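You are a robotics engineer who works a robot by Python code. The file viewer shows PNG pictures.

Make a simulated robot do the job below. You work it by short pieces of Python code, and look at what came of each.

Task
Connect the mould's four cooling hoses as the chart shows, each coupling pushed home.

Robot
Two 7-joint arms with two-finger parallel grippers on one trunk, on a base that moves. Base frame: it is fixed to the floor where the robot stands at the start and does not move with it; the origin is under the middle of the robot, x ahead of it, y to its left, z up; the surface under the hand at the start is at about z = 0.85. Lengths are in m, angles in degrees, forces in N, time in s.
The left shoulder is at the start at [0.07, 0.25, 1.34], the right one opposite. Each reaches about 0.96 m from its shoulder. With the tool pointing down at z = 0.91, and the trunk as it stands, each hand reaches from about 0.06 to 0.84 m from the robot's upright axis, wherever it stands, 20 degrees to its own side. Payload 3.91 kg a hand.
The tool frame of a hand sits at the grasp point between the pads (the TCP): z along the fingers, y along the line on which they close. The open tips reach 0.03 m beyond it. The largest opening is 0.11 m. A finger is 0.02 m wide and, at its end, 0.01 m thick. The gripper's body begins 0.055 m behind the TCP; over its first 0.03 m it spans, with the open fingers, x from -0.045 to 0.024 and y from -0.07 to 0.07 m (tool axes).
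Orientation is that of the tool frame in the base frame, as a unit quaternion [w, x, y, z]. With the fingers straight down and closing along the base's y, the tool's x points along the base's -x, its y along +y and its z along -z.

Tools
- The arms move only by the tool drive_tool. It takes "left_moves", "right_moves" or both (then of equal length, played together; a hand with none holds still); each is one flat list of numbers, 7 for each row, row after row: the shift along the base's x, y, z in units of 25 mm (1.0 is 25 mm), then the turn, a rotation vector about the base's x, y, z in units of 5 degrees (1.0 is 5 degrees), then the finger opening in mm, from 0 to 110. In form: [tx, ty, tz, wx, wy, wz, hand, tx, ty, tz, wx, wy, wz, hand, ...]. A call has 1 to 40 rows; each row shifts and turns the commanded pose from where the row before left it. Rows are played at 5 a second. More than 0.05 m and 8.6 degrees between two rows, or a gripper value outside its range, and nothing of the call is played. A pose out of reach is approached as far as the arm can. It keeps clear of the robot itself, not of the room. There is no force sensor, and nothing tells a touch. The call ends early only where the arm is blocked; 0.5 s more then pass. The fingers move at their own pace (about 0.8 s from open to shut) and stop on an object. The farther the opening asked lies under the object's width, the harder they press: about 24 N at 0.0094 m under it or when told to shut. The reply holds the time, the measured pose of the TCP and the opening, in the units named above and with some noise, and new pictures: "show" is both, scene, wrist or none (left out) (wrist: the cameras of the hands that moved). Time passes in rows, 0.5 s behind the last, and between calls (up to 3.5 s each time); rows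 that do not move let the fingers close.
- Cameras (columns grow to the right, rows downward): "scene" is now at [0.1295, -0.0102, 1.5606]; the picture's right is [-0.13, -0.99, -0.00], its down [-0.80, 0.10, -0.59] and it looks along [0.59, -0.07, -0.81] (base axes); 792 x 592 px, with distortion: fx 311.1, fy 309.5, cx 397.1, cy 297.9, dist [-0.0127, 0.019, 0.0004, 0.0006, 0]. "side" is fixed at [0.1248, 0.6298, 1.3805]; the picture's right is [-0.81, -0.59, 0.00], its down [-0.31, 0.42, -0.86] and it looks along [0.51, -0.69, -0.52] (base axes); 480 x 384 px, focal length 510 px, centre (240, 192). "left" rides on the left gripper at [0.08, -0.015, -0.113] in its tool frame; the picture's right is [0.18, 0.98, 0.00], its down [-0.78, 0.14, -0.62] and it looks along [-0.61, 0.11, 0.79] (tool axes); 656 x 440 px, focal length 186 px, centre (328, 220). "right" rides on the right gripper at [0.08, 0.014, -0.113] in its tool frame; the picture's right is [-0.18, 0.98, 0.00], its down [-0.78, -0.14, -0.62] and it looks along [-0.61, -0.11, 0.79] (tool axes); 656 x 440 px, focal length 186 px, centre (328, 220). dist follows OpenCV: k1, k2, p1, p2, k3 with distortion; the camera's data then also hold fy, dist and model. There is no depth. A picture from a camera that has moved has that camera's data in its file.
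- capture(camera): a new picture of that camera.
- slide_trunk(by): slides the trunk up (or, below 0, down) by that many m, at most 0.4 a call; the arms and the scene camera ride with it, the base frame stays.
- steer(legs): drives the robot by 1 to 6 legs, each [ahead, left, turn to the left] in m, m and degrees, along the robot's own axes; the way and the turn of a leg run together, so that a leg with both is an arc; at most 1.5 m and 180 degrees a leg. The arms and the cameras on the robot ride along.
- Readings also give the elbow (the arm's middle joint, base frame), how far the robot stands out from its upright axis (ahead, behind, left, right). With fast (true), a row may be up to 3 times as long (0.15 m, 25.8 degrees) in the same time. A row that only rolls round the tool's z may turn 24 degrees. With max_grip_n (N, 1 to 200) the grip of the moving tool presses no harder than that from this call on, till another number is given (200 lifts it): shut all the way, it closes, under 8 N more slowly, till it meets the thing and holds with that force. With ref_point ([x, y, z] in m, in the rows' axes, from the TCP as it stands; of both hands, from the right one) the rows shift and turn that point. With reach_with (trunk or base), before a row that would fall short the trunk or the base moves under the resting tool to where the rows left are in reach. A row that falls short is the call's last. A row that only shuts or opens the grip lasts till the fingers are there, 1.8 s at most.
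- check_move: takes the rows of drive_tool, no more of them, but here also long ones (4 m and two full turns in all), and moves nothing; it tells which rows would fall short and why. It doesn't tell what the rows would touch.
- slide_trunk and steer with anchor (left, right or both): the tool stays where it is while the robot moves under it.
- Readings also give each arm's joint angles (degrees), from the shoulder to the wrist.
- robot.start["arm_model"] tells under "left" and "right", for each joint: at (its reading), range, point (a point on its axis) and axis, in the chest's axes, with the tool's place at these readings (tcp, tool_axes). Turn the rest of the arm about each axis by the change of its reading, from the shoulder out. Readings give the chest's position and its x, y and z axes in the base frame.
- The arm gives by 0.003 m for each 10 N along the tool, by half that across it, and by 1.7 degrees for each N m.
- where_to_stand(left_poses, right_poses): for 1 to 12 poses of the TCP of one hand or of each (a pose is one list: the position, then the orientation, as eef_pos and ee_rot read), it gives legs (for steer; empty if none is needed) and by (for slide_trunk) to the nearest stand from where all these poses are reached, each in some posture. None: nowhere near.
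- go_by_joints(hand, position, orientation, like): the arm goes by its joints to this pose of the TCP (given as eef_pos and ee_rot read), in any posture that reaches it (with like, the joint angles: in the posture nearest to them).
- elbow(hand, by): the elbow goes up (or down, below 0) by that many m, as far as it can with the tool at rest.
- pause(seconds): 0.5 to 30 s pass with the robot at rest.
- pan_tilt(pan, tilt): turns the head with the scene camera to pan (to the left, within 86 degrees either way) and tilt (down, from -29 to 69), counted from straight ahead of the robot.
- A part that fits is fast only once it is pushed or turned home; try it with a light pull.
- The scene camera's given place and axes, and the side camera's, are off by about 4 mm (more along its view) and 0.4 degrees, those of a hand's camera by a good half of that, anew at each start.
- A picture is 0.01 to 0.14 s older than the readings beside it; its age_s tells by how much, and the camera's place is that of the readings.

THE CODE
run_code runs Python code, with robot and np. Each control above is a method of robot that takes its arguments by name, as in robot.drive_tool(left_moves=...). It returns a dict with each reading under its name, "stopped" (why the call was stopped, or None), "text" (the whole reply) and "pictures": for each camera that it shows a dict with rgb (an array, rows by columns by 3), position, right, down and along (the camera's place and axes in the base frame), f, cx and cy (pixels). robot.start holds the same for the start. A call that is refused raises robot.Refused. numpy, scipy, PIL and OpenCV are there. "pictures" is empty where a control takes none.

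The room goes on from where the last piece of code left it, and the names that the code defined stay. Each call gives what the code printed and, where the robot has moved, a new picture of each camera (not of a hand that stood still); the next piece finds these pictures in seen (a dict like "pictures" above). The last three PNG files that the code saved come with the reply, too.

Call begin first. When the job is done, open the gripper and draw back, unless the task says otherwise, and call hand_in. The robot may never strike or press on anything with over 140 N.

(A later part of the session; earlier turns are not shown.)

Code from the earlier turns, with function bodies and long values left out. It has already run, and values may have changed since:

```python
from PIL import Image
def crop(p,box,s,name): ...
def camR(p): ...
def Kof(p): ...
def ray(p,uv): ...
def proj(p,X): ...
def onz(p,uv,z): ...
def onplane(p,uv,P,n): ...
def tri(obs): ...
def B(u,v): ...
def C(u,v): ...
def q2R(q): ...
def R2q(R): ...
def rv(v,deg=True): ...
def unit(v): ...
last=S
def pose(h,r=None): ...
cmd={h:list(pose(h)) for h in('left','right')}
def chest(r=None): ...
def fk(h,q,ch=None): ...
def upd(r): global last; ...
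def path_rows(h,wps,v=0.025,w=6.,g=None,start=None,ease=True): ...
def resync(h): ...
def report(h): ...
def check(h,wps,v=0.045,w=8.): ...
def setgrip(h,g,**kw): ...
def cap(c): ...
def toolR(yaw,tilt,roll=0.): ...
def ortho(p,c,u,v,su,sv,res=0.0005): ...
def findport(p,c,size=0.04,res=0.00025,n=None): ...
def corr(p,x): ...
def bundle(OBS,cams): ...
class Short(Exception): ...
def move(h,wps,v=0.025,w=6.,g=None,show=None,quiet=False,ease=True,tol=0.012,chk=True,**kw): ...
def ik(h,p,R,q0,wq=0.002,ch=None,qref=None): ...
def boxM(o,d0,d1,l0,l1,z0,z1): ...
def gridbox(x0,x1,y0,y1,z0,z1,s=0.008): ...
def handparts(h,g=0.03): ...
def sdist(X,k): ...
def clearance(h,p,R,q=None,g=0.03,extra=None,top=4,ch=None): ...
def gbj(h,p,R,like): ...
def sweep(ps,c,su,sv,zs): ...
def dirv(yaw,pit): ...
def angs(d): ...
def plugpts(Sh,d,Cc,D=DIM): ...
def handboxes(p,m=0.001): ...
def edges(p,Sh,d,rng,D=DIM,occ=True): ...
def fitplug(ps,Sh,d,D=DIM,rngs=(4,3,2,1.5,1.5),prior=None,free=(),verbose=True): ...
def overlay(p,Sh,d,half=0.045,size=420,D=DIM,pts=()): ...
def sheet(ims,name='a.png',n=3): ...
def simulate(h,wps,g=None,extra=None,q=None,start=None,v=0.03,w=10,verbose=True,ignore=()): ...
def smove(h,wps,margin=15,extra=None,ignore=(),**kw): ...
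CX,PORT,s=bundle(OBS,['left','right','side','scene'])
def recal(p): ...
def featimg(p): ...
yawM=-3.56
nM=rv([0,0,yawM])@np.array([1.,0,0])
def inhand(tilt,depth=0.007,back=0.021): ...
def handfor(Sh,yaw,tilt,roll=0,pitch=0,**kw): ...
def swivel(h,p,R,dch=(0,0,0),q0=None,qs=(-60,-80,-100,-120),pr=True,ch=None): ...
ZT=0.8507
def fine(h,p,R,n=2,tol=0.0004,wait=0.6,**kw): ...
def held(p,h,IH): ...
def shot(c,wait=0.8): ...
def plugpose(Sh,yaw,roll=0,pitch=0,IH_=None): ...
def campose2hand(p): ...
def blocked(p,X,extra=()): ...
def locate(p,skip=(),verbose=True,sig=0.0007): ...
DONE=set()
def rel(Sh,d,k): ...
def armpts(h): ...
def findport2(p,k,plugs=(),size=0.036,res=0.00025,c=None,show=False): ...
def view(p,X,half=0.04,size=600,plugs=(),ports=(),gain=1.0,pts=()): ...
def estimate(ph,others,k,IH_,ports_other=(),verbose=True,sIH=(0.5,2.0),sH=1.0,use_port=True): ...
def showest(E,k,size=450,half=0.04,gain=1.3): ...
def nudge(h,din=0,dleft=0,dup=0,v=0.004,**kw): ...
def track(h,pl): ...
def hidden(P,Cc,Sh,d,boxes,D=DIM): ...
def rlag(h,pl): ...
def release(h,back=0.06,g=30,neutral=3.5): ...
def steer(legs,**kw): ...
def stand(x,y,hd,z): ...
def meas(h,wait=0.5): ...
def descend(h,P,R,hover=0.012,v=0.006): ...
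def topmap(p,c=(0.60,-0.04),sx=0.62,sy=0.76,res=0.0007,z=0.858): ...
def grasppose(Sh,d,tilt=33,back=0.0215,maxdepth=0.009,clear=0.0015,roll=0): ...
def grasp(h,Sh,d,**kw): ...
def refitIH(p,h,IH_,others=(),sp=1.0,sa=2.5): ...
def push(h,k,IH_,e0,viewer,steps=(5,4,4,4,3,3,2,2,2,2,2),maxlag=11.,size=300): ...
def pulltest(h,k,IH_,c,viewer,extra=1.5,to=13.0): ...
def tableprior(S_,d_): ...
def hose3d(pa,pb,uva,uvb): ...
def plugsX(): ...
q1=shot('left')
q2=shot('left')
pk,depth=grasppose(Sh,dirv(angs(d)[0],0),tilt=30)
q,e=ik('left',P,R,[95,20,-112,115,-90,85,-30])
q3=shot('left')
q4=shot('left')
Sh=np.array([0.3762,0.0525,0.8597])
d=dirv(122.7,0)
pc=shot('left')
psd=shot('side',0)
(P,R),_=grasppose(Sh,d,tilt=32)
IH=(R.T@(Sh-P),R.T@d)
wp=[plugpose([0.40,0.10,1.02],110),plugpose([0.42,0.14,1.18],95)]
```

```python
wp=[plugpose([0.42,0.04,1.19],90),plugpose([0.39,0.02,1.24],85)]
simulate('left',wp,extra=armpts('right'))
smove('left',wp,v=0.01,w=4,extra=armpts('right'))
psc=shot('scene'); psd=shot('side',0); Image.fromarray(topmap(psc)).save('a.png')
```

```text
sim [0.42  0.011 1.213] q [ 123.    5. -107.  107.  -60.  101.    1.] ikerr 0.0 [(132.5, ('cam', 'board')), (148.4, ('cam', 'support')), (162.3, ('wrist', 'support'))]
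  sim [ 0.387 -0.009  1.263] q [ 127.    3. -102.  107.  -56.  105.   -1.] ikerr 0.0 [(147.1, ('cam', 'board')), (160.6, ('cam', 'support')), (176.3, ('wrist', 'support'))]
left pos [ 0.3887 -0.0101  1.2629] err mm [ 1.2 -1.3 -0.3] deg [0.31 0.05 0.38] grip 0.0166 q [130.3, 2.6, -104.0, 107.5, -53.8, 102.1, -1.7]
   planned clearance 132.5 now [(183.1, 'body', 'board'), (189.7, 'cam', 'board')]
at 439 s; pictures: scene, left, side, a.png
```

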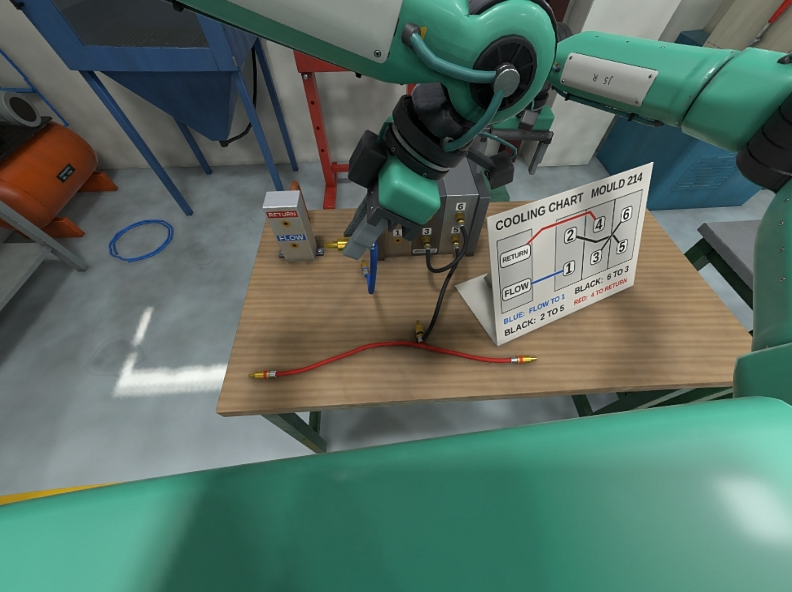

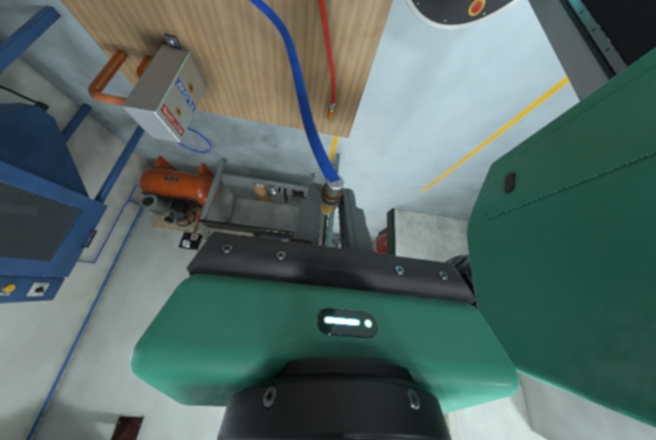

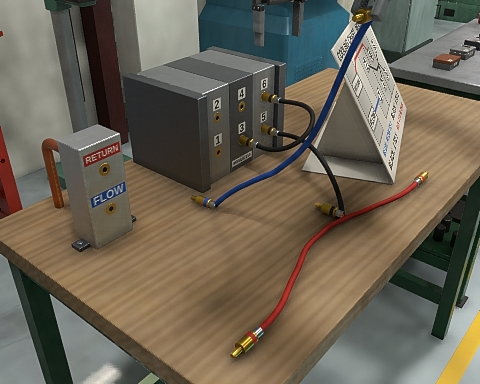

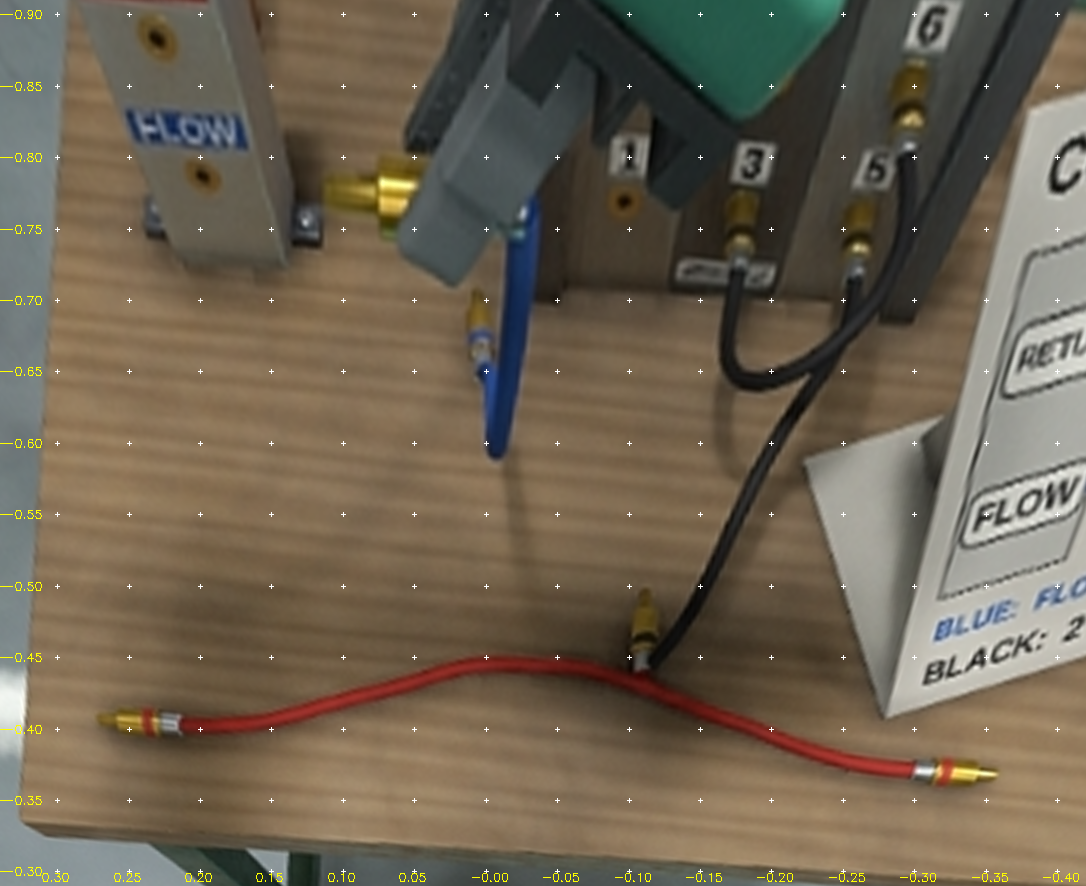

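```python
wp=[plugpose([0.38,0.14,1.20],75),plugpose([0.42,0.22,1.10],55),plugpose([0.50,0.23,1.0],25,5)]
simulate('left',wp+[plugpose([0.62,0.20,0.94],yawM,15),plugpose(PORT['FLOW']-0.0305*nM,yawM,15)],extra=armpts('right'))
smove('left',wp,v=0.012,w=4,extra=armpts('right'))
```

```text
sim [0.373 0.112 1.223] q [ 130.   19. -108.  128.  -65.   98.   -8.] ikerr 0.0 [(187.5, ('cam', 'board')), (196.0, ('cam', 'support')), (196.4, ('body', 'board'))]
  sim [0.403 0.196 1.123] q [ 122.   32. -122.  140.  -96.   91.  -24.] ikerr 0.0 [(241.8, ('fing', 'table')), (258.0, ('cam', 'board')), (265.1, ('body', 'plateL'))]
  sim [0.473 0.22  1.023] q [ 113.   41. -137.  136. -133.   70.  -48.] ikerr 0.0 [(141.1, ('fing', 'table')), (200.5, ('body', 'table')), (210.8, ('cam', 'table'))]
  sim [0.592 0.208 0.962] q [ 108.   42. -142.  113. -142.   29.  -73.] ikerr 0.0 [(80.0, ('fing', 'table')), (114.3, ('fing', 'manifold')), (127.4, ('body', 'table'))]
  sim [0.67  0.189 0.938] q [ 105.   31. -143.   98. -133.   21.  -76.] ikerr 0.0 [(35.0, ('fing', 'manifold')), (51.5, ('bump', 'manifold')), (55.2, ('fing', 'table'))]
left pos [0.4732 0.2181 1.0227] err mm [ 0.3 -1.5 -0.5] deg [-0.21 -0.32 -0.13] grip 0.0166 q [103.4, 46.5, -126.2, 136.5, -135.3, 77.6, -53.4]
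   planned clearance 141.1 now [(139.9, 'fing', 'table'), (199.5, 'body', 'table')]
at 447 s; pictures: scene, left, side
```

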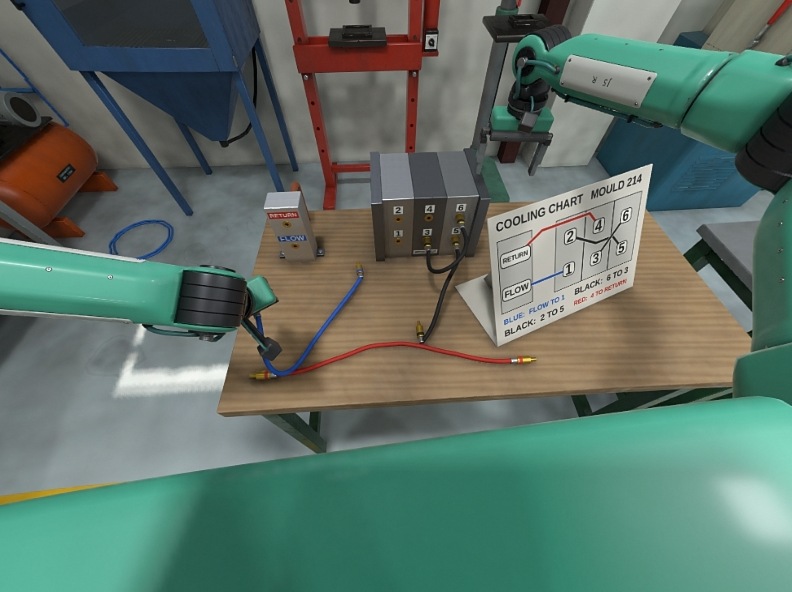

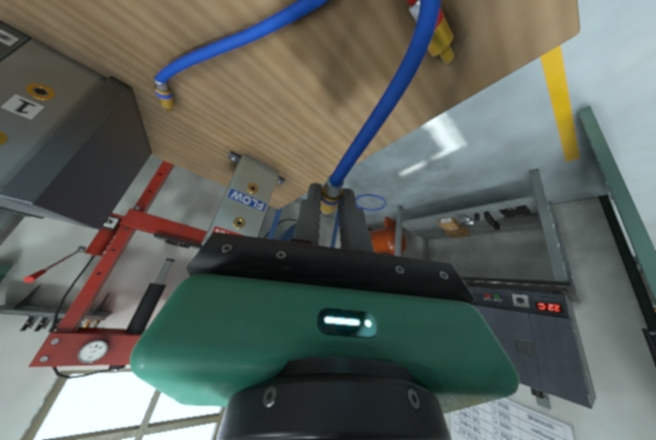

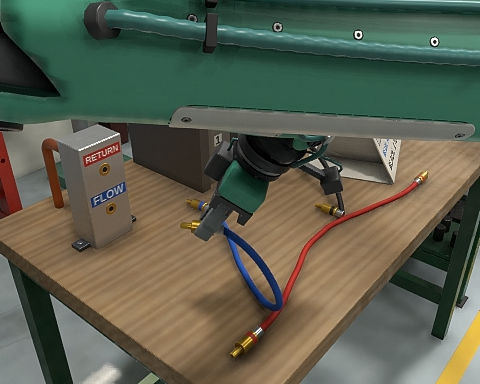

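```python
def elbow(h,by):
    r=upd(robot.elbow(hand=h,by=by)); print(h,'elbow',r[h+'_elbow'],r[h+'_joint angles']); return r
print(last['left_elbow']); smove('left',[plugpose([0.56,0.21,0.97],8,10)],v=0.012,w=4); elbow('left',-0.10)
smove('right',[(np.array([0.735,-0.30,1.135]),None),(np.array([0.735,0.01,1.135]),toolR(0,0)),(np.array([0.735,0.02,1.11]),None)],extra=armpts('left'),v=0.02)
wp=[plugpose([0.63,0.195,0.935],yawM,15),plugpose(PORT['FLOW']-0.0305*nM,yawM,15)]
smove('left',wp,v=0.01,w=4,extra=armpts('right'))
pl=shot('left',1.0); pr=shot('right',0); psd=shot('side',0); E=estimate(pl,[pr,psd],'FLOW',IH,['FLOW','RET'],sIH=(1.0,2)); sheet(showest(E,'FLOW',500))
```

```text
[0.3499, 0.5226, 1.3443]
left pos [0.531  0.2093 0.9942] err mm [ 0.2 -0.7  1.3] deg [0.1  0.23 0.16] grip 0.0166 q [100.1, 50.6, -125.0, 127.4, -139.4, 58.1, -73.3]
   planned clearance 110.5 now [(110.4, 'fing', 'table'), (165.8, 'body', 'table')]
left elbow [0.2962, 0.5659, 1.222] [76.0, 56.2, -96.7, 127.6, -140.5, 68.8, -87.0]
right pos [0.7332 0.0212 1.1095] err mm [-1.8  1.2 -0.5] deg [ 0.34  0.11 -0.11] grip 0.1099 q [96.3, 1.3, -99.6, 50.5, -79.1, 86.4, -131.3]
   planned clearance 27.0 now [(26.1, 'fing', 'plateL'), (31.1, 'fing', 'mould')]
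left pos [0.6694 0.1886 0.9383] err mm [-0.4 -0.4  0.6] deg [-0.07 -0.19  0.2 ] grip 0.0166 q [74.8, 45.9, -96.6, 99.2, -127.5, 45.6, -111.2]
   planned clearance 35.0 now [(35.3, 'fing', 'manifold'), (52.0, 'bump', 'manifold')]
  est tip in,left,up [-13.81   0.89  -0.16] yaw,pitch [ 2.1 -1.2] | plug shift [-0.1 -0.1  0.5 -1.9 -1.3] cam shifts [ 0.6  0.  -1.7  0.1  0.   0.1  0.   0.   0. ] ports [(0, '1', (1.4, -1.6)), (0, '2', (0.8, -1.6)), (0, 'FLOW', (-0.2, -2.0))]
at 460 s; pictures: scene, right, left, side, a.png
```

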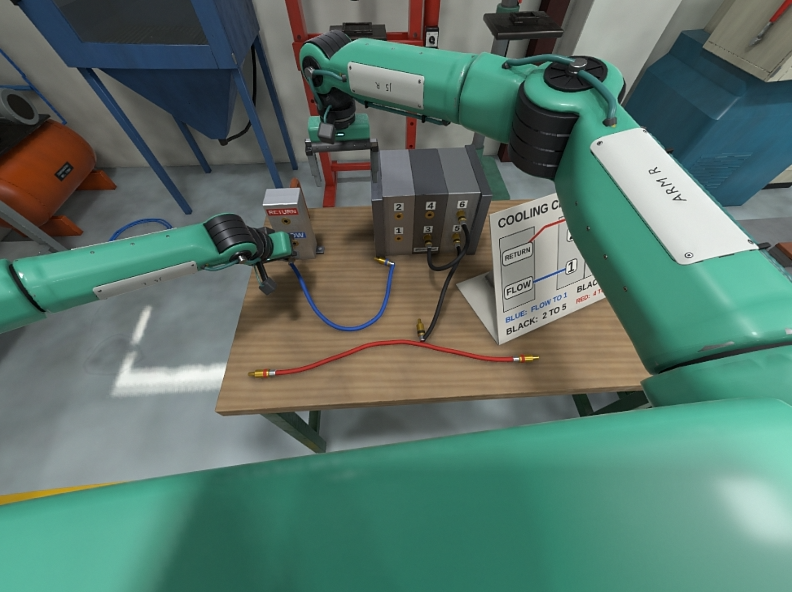

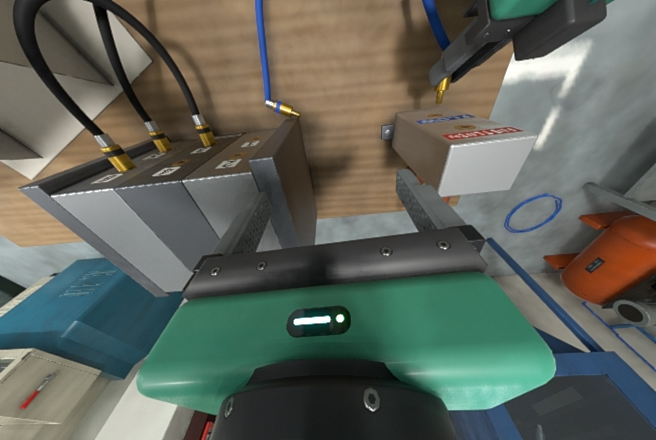

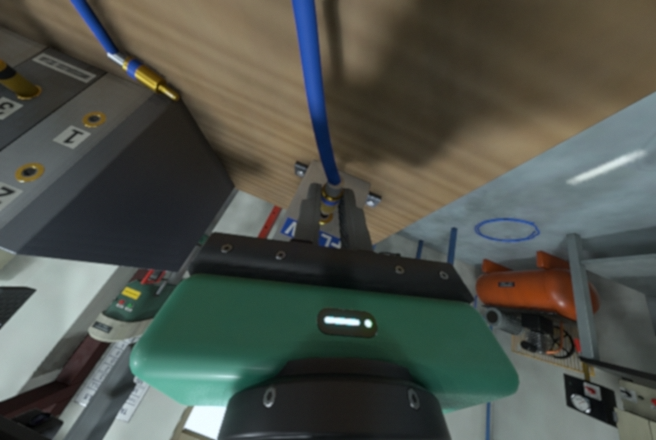

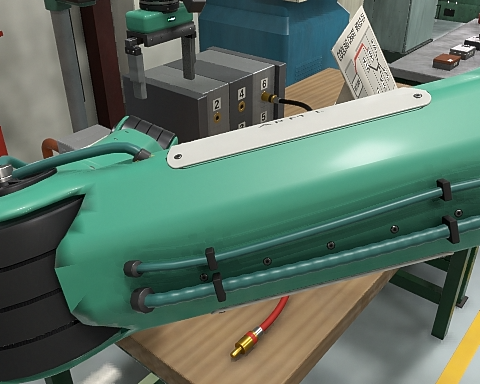

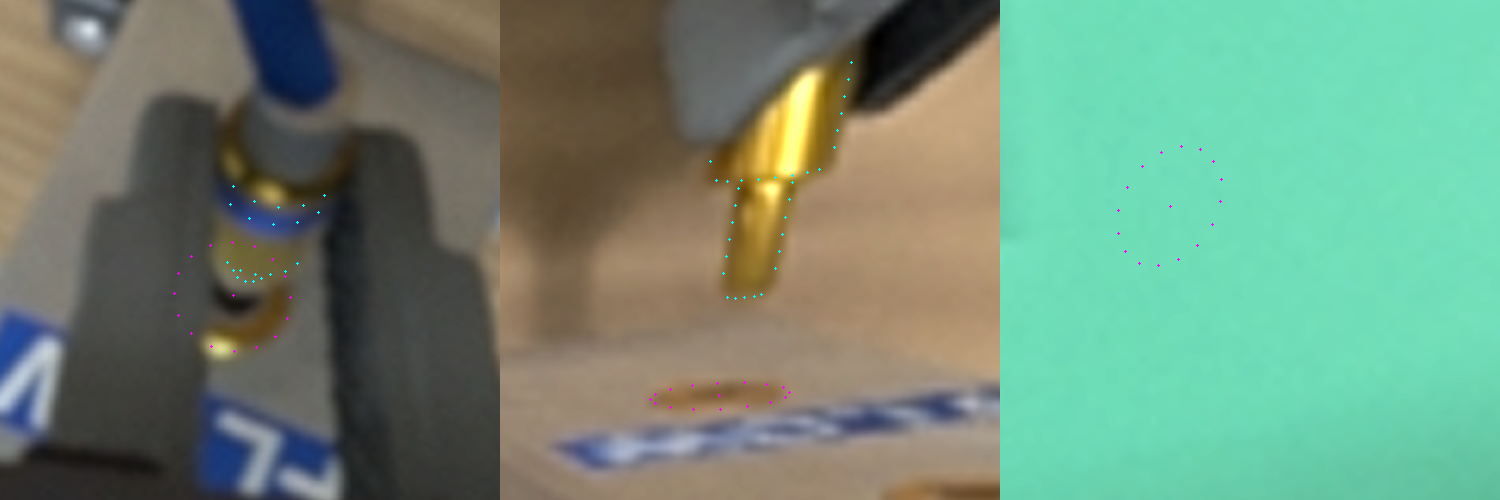

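```python
nudge('left',9.5,-0.9,-0.8)
pl=shot('left',0.8); pr=shot('right',0); E=estimate(pl,[pr],'FLOW',IH,['FLOW','RET'],sIH=(1.0,2)); print(track('left',pl)); sheet(showest(E,'FLOW',600))
```

```text
est tip in,left,up [-4.46 -0.83 -1.12] yaw,pitch [ 0.3 -1.1] | plug shift [-0.  -0.1  0.3 -0.2 -1.1] cam shifts [-1.3 -0.9 -0.3  0.2  0.2  0.2] ports [(0, '1', (-2.4, -0.6)), (0, '2', (-3.1, -0.4))]
[0.2428 0.9263 0.2694]
at 462 s; pictures: scene, left, side, a.png
```

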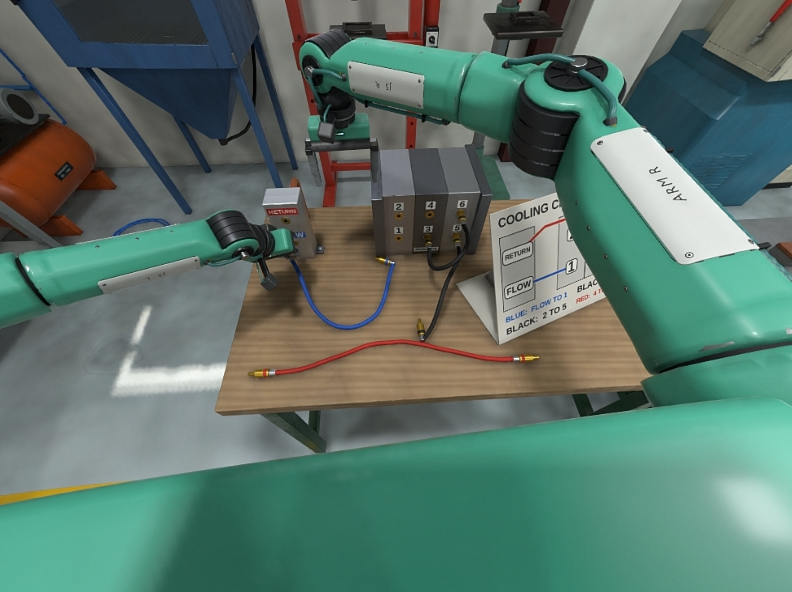

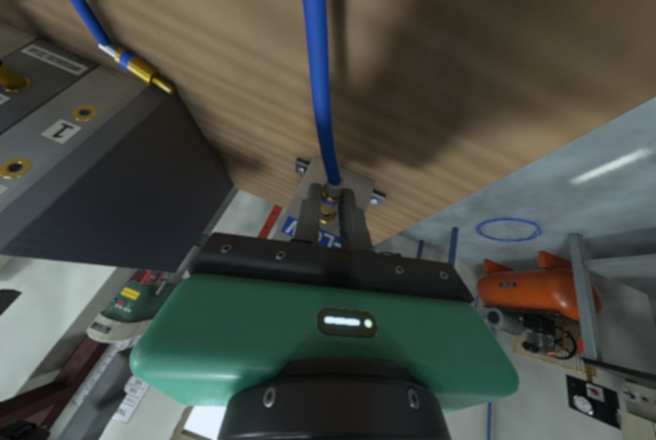

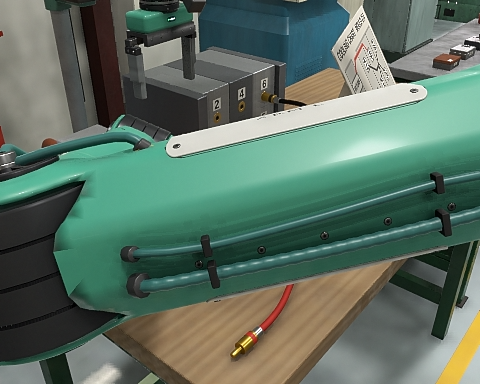

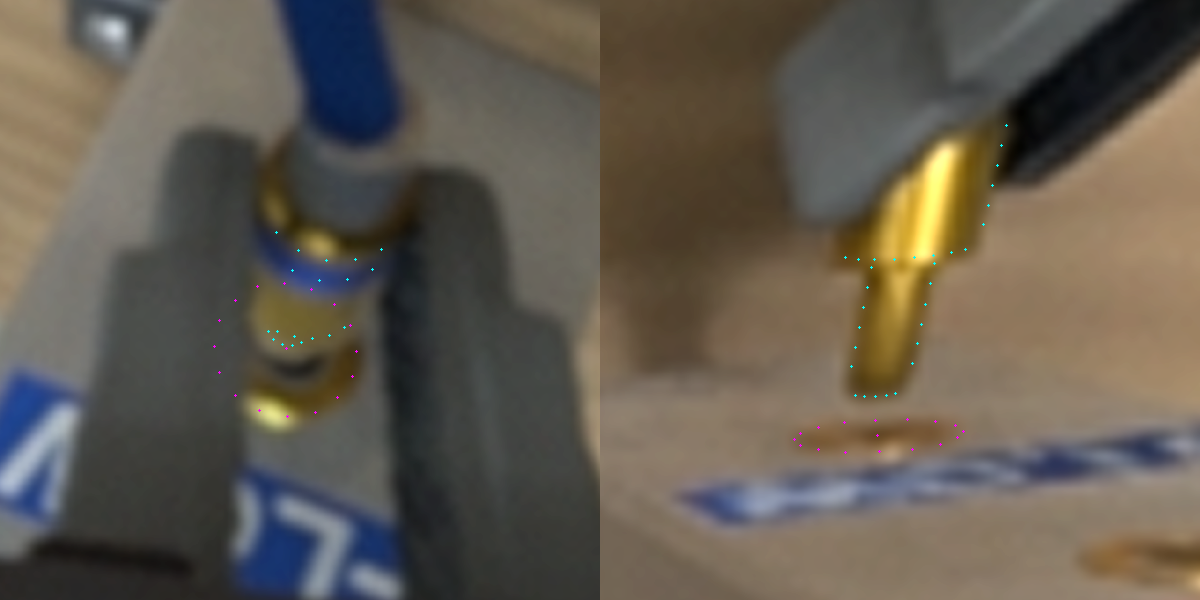

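```python
nudge('left',0,0.5,0.2)
E,c=push('left','FLOW',IH,E['e'][0],['right'],steps=(6,4,4,4,3,3,2,2,2,2,2))
```

```text
cmd 1.5 tip [ 1.8 -1.  -0.2] lag -0.2 | raw lag [-1.8 -0.5  0.9] -1.8 rot [-0.12 -0.09  0.22] grip 0.0166
cmd 5.5 tip [ 5.   0.3 -0.7] lag 0.5 | raw lag [-2.8  1.5 -0.7] -2.0 rot [0.15 0.23 0.48] grip 0.0166
cmd 9.5 tip [ 7.1  0.2 -1.2] lag 2.4 | raw lag [-4.4 -0.2 -0.9] -2.9 rot [0.08 0.35 0.33] grip 0.0166
cmd 13.5 tip [11.4 -0.2 -1.4] lag 2.1 | raw lag [-2.9 -0.1 -0.8] -3.2 rot [0.09 0.42 0.3 ] grip 0.0166
cmd 16.5 tip [11.5  2.2 -0.7] lag 5.0 | raw lag [-5.8  0.9 -0.1] -5.6 rot [-0.03  0.57  0.33] grip 0.0166
cmd 19.5 tip [12.3  1.8 -0.3] lag 7.3 | raw lag [-7.5  1.8  0.8] -7.2 rot [0.24 0.79 0.31] grip 0.0166
cmd 21.5 tip [16.8  1.2 -0.3] lag 4.8 | raw lag [-5.8  0.3  0.3] -6.4 rot [0.2  0.6  0.32] grip 0.0166
seated
at 472 s; pictures: scene, left, side, a.png
```

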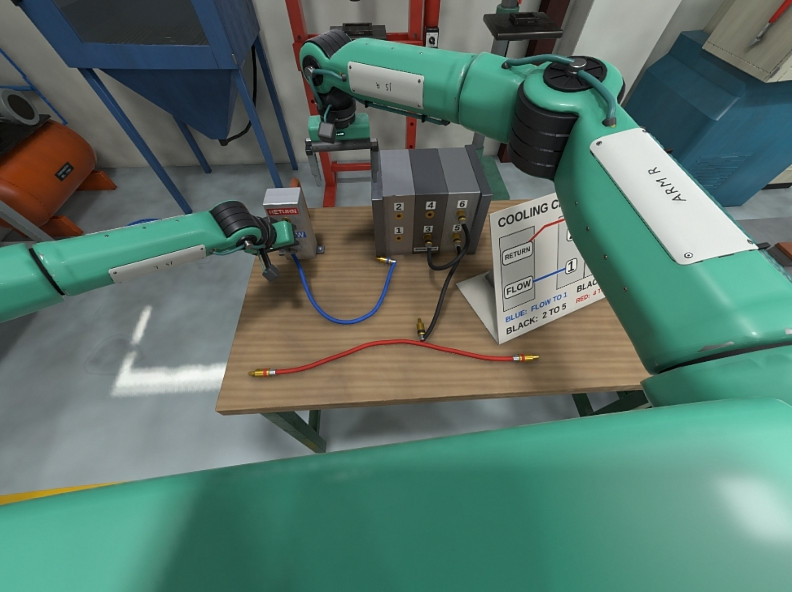

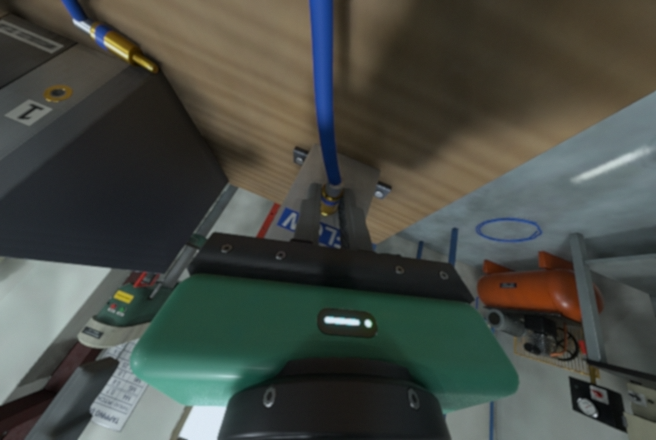

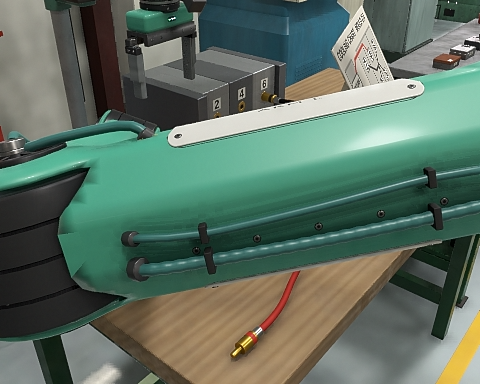

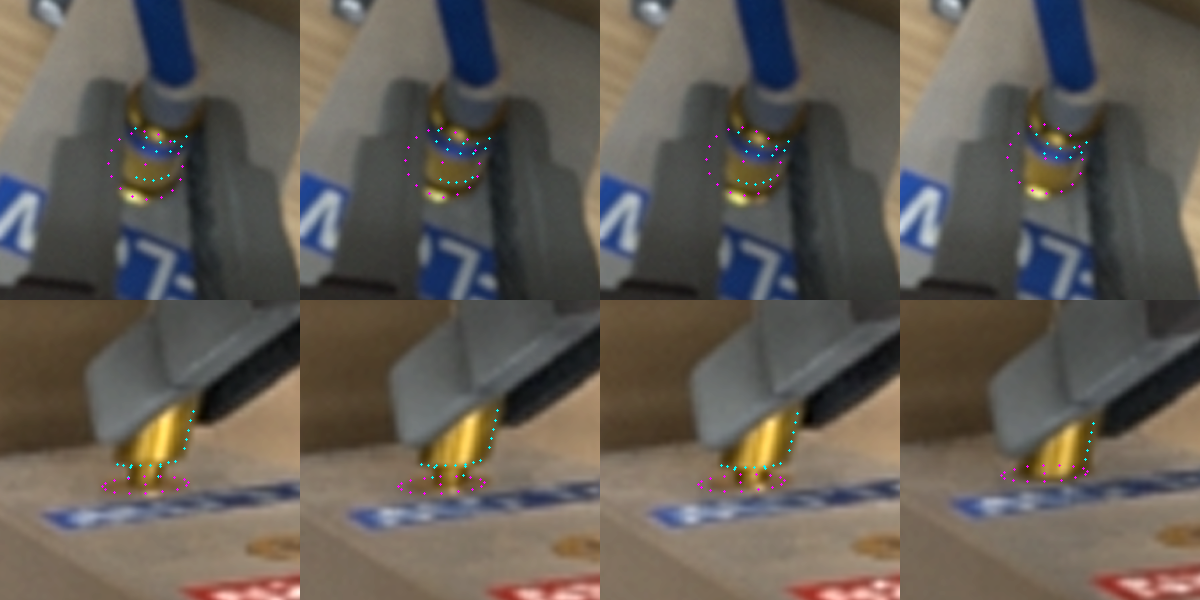

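```python
E,c=pulltest('left','FLOW',IH,c,['right'],extra=1.5,to=12.0)
if E['e'][0]>15.5:
    P,R=release('left',neutral=5); DONE.add('FLOW')
    smove('left',[(P-0.04*R[:,2]+[0,0.0,0.005],None),(P+[-0.09,-0.02,0.09],toolR(-15,20,5))],v=0.015,margin=10,extra=armpts('right'))
    pr=shot('right'); q1=shot('left',0)
    Image.fromarray(np.hstack([view(pr,PORT['FLOW']-0.02*nM,0.06,600,[(PORT['FLOW'],nM)]),topmap(pr,(0.64,-0.03),0.3,0.3,0.0005)[:600]])).save('b.png')
```

```text
cmd 23.0 tip [17.   1.1 -0.3] | raw lag [-7.2  0.3  0.3] rot [0.17 0.64 0.25] grip 0.0166
cmd 12.0 tip [16.7  0.3 -1.3] | raw lag [ 3.8  2.2 -0.7] rot [ 0.03 -0.42  0.54] grip 0.0166
left grip 0.0303
left pos [0.6114 0.1661 1.0279] err mm [ 0.7 -0.6  0.8] deg [-0.1  -0.07 -0.03] grip 0.0303 q [88.9, 45.1, -99.1, 108.1, -107.0, 64.1, -126.9]
   planned clearance 17.9 now [(86.9, 'bump', 'manifold'), (92.8, 'fing', 'manifold')]
at 480 s; pictures: scene, left, side, a.png, b.png
```

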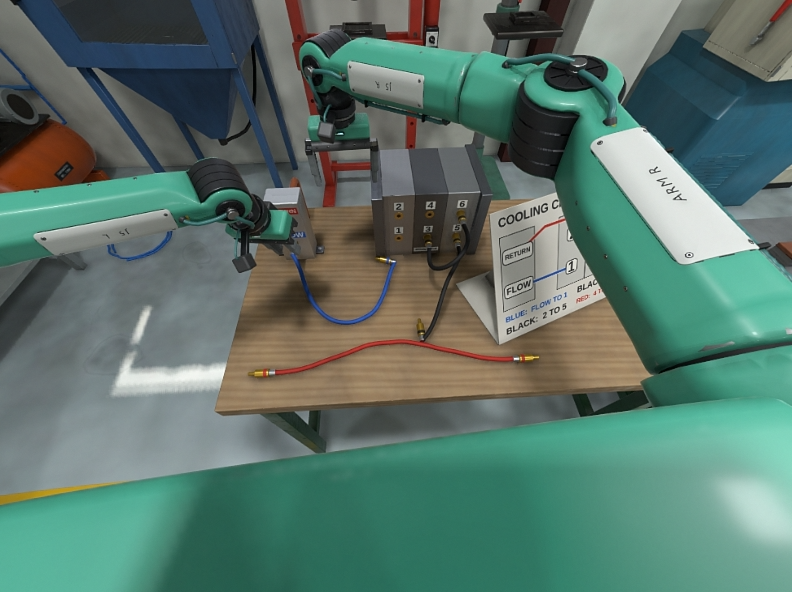

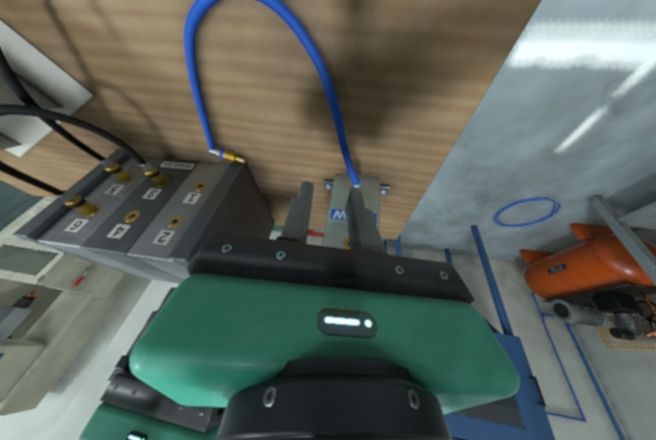

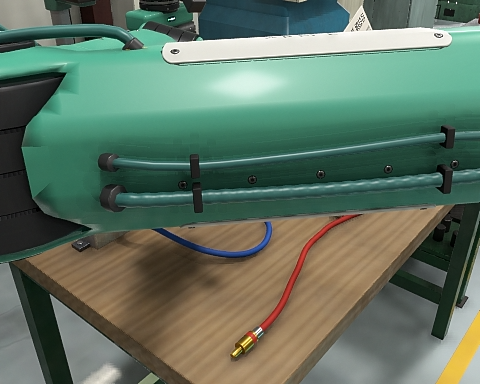

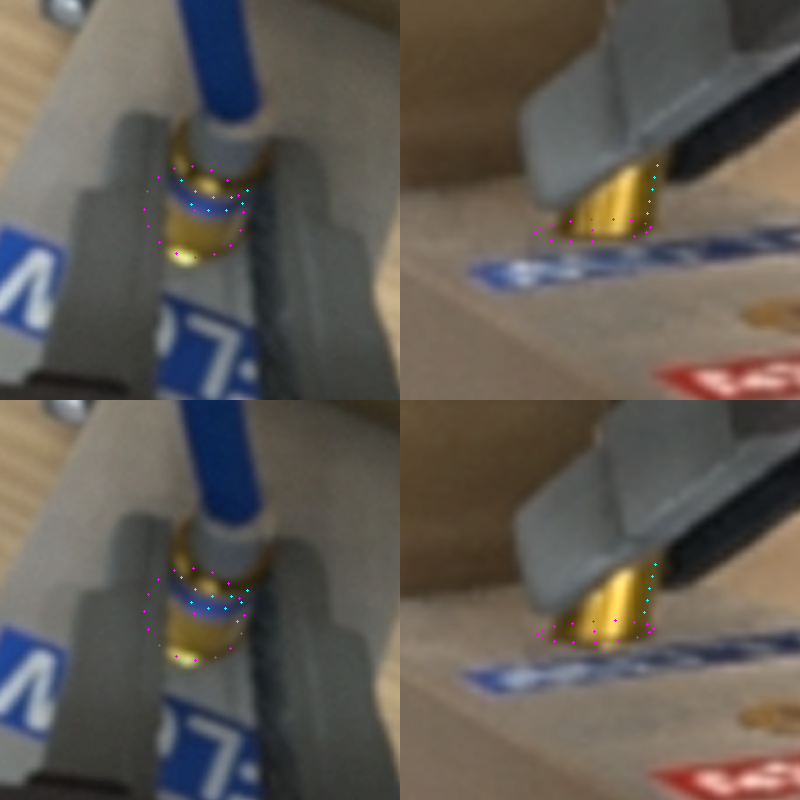

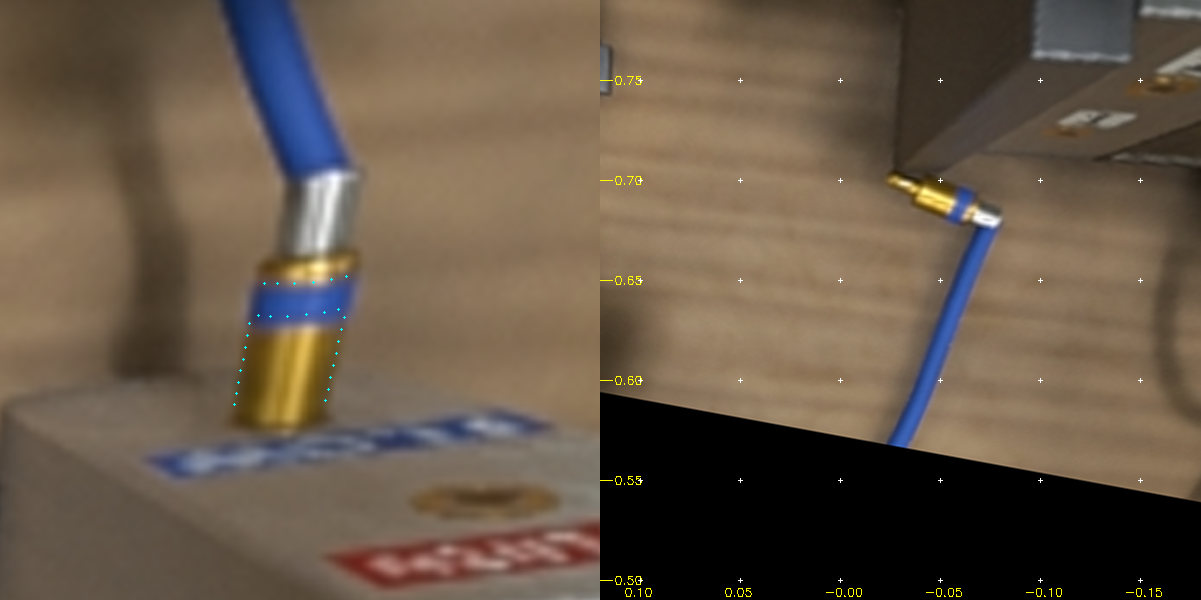

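```python
smove('right',[(np.array([0.735,0.0,1.135]),None),(np.array([0.735,-0.23,1.135]),toolR(-5,0)),(np.array([0.735,-0.24,1.115]),None)],extra=armpts('left'),v=0.02)
Pg=np.array([0.622,-0.0525,0.8815]); Rg=toolR(-21,12); Pg=Pg-0.026*np.sin(np.radians(12))*dirv(-21,0); Pg[2]=ZT+0.0015+0.03*np.cos(np.radians(12))+0.01*np.sin(np.radians(12))
wp=[(np.array([0.58,0.03,0.99]),Rg),(Pg+[0,0,0.04],Rg)]
simulate('left',wp+[(Pg,Rg)],extra={**plugsX(),**armpts('right')},g=0.032)
smove('left',wp,g=32,extra={**plugsX(),**armpts('right')},v=0.02); q2=shot('left'); pr=shot('right',0)
sheet([view(q,np.array([0.622,-0.0525,0.857]),0.08,500,pts=[[0.622,-0.0525,0.857]]) for q in(q2,pr)])
```

```text
right pos [ 0.7316 -0.2378  1.1144] err mm [-3.4  2.2 -0.6] deg [ 0.11 -0.12  0.19] grip 0.1099 q [98.6, 31.3, -101.7, 69.3, -80.7, 85.5, -137.9]
   planned clearance 32.0 now [(31.2, 'fing', 'plateR'), (36.2, 'fing', 'mould')]
  sim [0.58 0.03 0.99] q [  87.   24. -102.  100. -106.   71. -122.] ikerr 0.0 [(82.5, ('fing', 'plugFLOW')), (89.8, ('bump', 'manifold')), (90.2, ('bump', 'plateL'))]
  sim [ 0.617 -0.051  0.924] q [  80.   10. -103.   82. -108.   67. -124.] ikerr 0.0 [(41.5, ('fing', 'table')), (48.7, ('bump', 'plateL')), (57.1, ('body', 'plateL'))]
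  sim [ 0.617 -0.051  0.884] q [  77.    9. -105.   79. -110.   64. -125.] ikerr 0.0 [(1.5, ('fing', 'table')), (48.7, ('bump', 'plateL')), (57.1, ('body', 'plateL'))]
left pos [ 0.6176 -0.0515  0.9251] err mm [ 0.6 -0.9  1.5] deg [0.16 0.29 0.15] grip 0.0316 q [80.4, 11.0, -102.1, 83.1, -108.4, 68.2, -123.8]
   planned clearance 41.5 now [(43.0, 'fing', 'table'), (47.7, 'bump', 'plateL')]
at 490 s; pictures: scene, right, left, side, a.png
```

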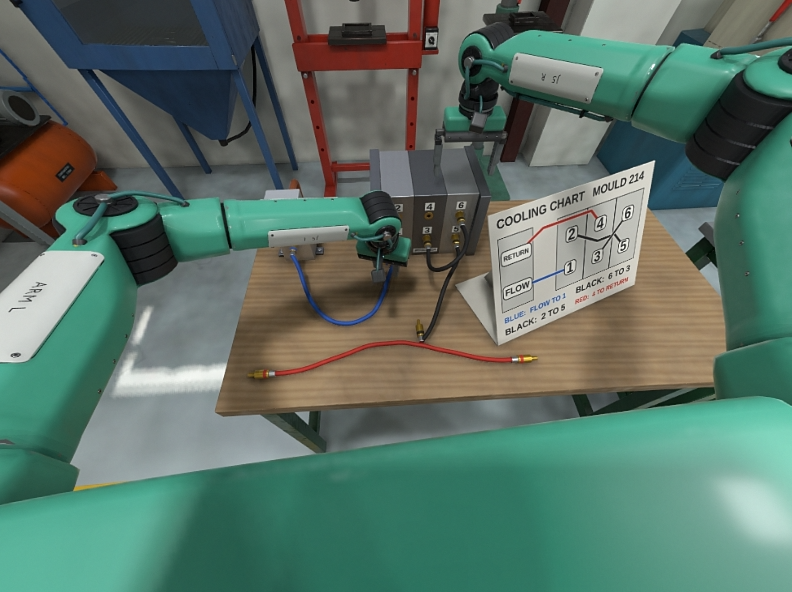

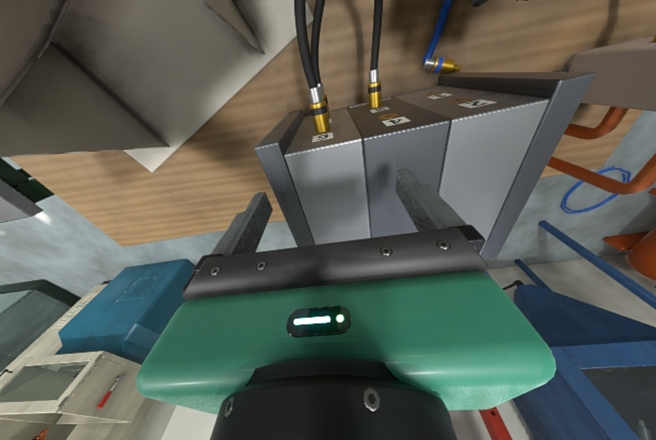

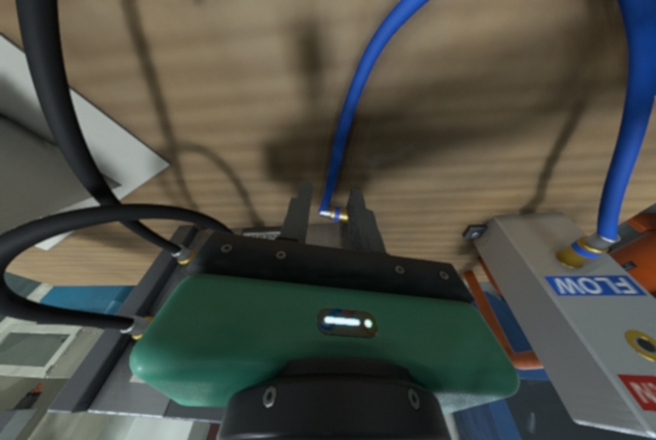

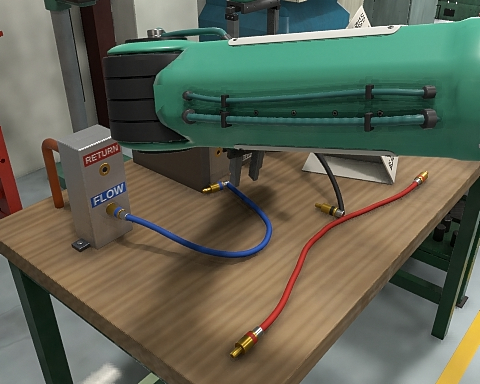

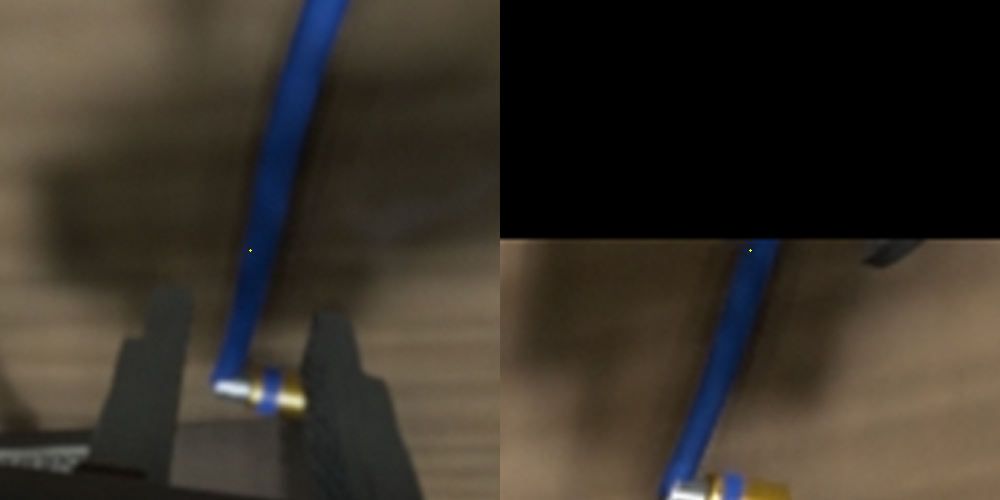

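```python
Pg=Pg+[0.0008,0.0022,0]
descend('left',Pg,Rg); setgrip('left',5)
P0_=cmd['left'][0].copy()
smove('left',[(P0_+[-0.01,0.003,0.005],None),(P0_+[-0.045,0.008,0.005],toolR(-25,12)),(P0_+[-0.085,0.022,0.005],toolR(-32,12))],v=0.006,w=3,margin=1)
move('left',(cmd['left'][0]+[0,0,-0.005],None),v=0.004)
q2=shot('left')
```

```text
left at grasp, error mm [-0.1  0.5  0.4] bias [ 1.1  0.3 -1.2]
left grip 0.0088
left pos [ 0.534  -0.0266  0.8892] err mm [ 0.4 -0.5  1.5] deg [-0.23  0.12 -0.01] grip 0.0088 q [78.2, 17.0, -106.9, 98.3, -115.4, 64.8, -122.9]
   planned clearance 5.6 now [(7.0, 'fing', 'table'), (87.0, 'body', 'table')]
left pos [ 0.5345 -0.0271  0.8841] err mm [ 0.9 -1.   1.4] deg [-0.19  0.23 -0.02] grip 0.0088 q [77.8, 16.9, -107.1, 97.8, -115.7, 64.5, -123.0]
at 499 s; pictures: scene, left, side
```

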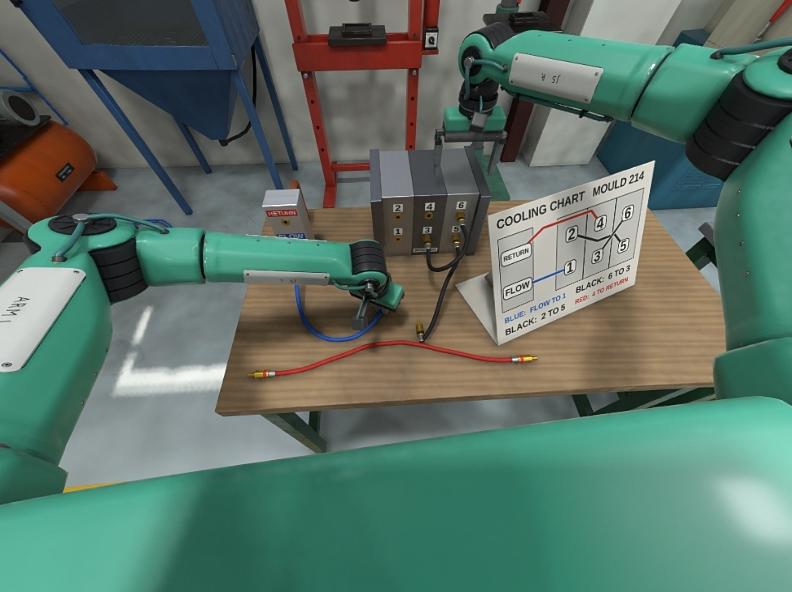

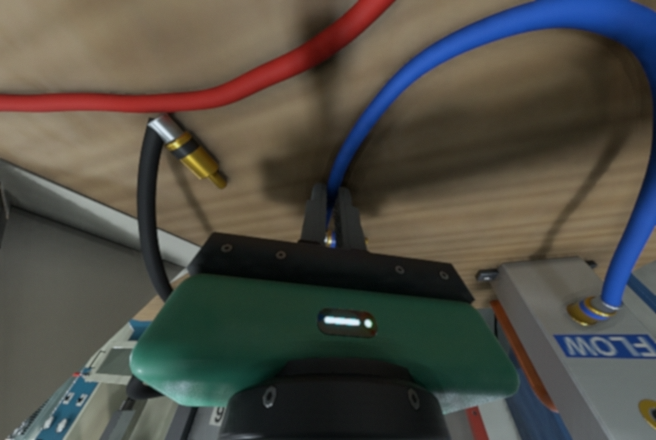

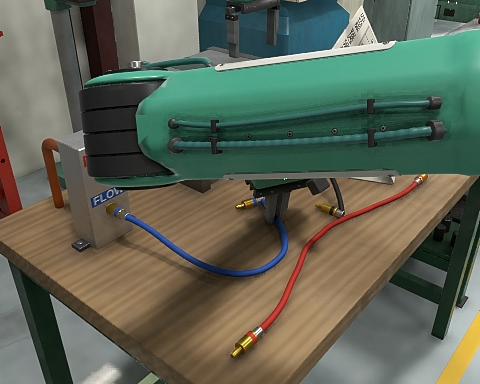

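```python
setgrip('left',14); setgrip('left',32)
move('left',(cmd['left'][0]+[0,0,0.05],None),v=0.012)
smove('left',[(np.array([0.60,-0.02,0.96]),toolR(-10,0))],v=0.02,extra=armpts('right')); q1=shot('left'); psd=shot('side',0)
Image.fromarray(topmap(q1,(0.58,-0.03),0.3,0.4,0.0005)).save('a.png')
```

```text
left grip 0.0138
left grip 0.0317
left pos [ 0.5336 -0.0283  0.9342] err mm [-0.  -2.2  1.5] deg [-0.33 -0.2   0.11] grip 0.0317 q [81.9, 17.9, -104.6, 101.5, -112.2, 67.9, -122.6]
left pos [ 0.601  -0.0209  0.9626] err mm [ 1.  -0.9  2.6] deg [ 0.11 -0.01  0.13] grip 0.0317 q [83.3, 13.0, -99.6, 83.3, -95.7, 78.3, -118.7]
   planned clearance 55.2 now [(54.2, 'wrist', 'plateL'), (58.1, 'bump', 'plateL')]
at 505 s; pictures: scene, left, side, a.png
```

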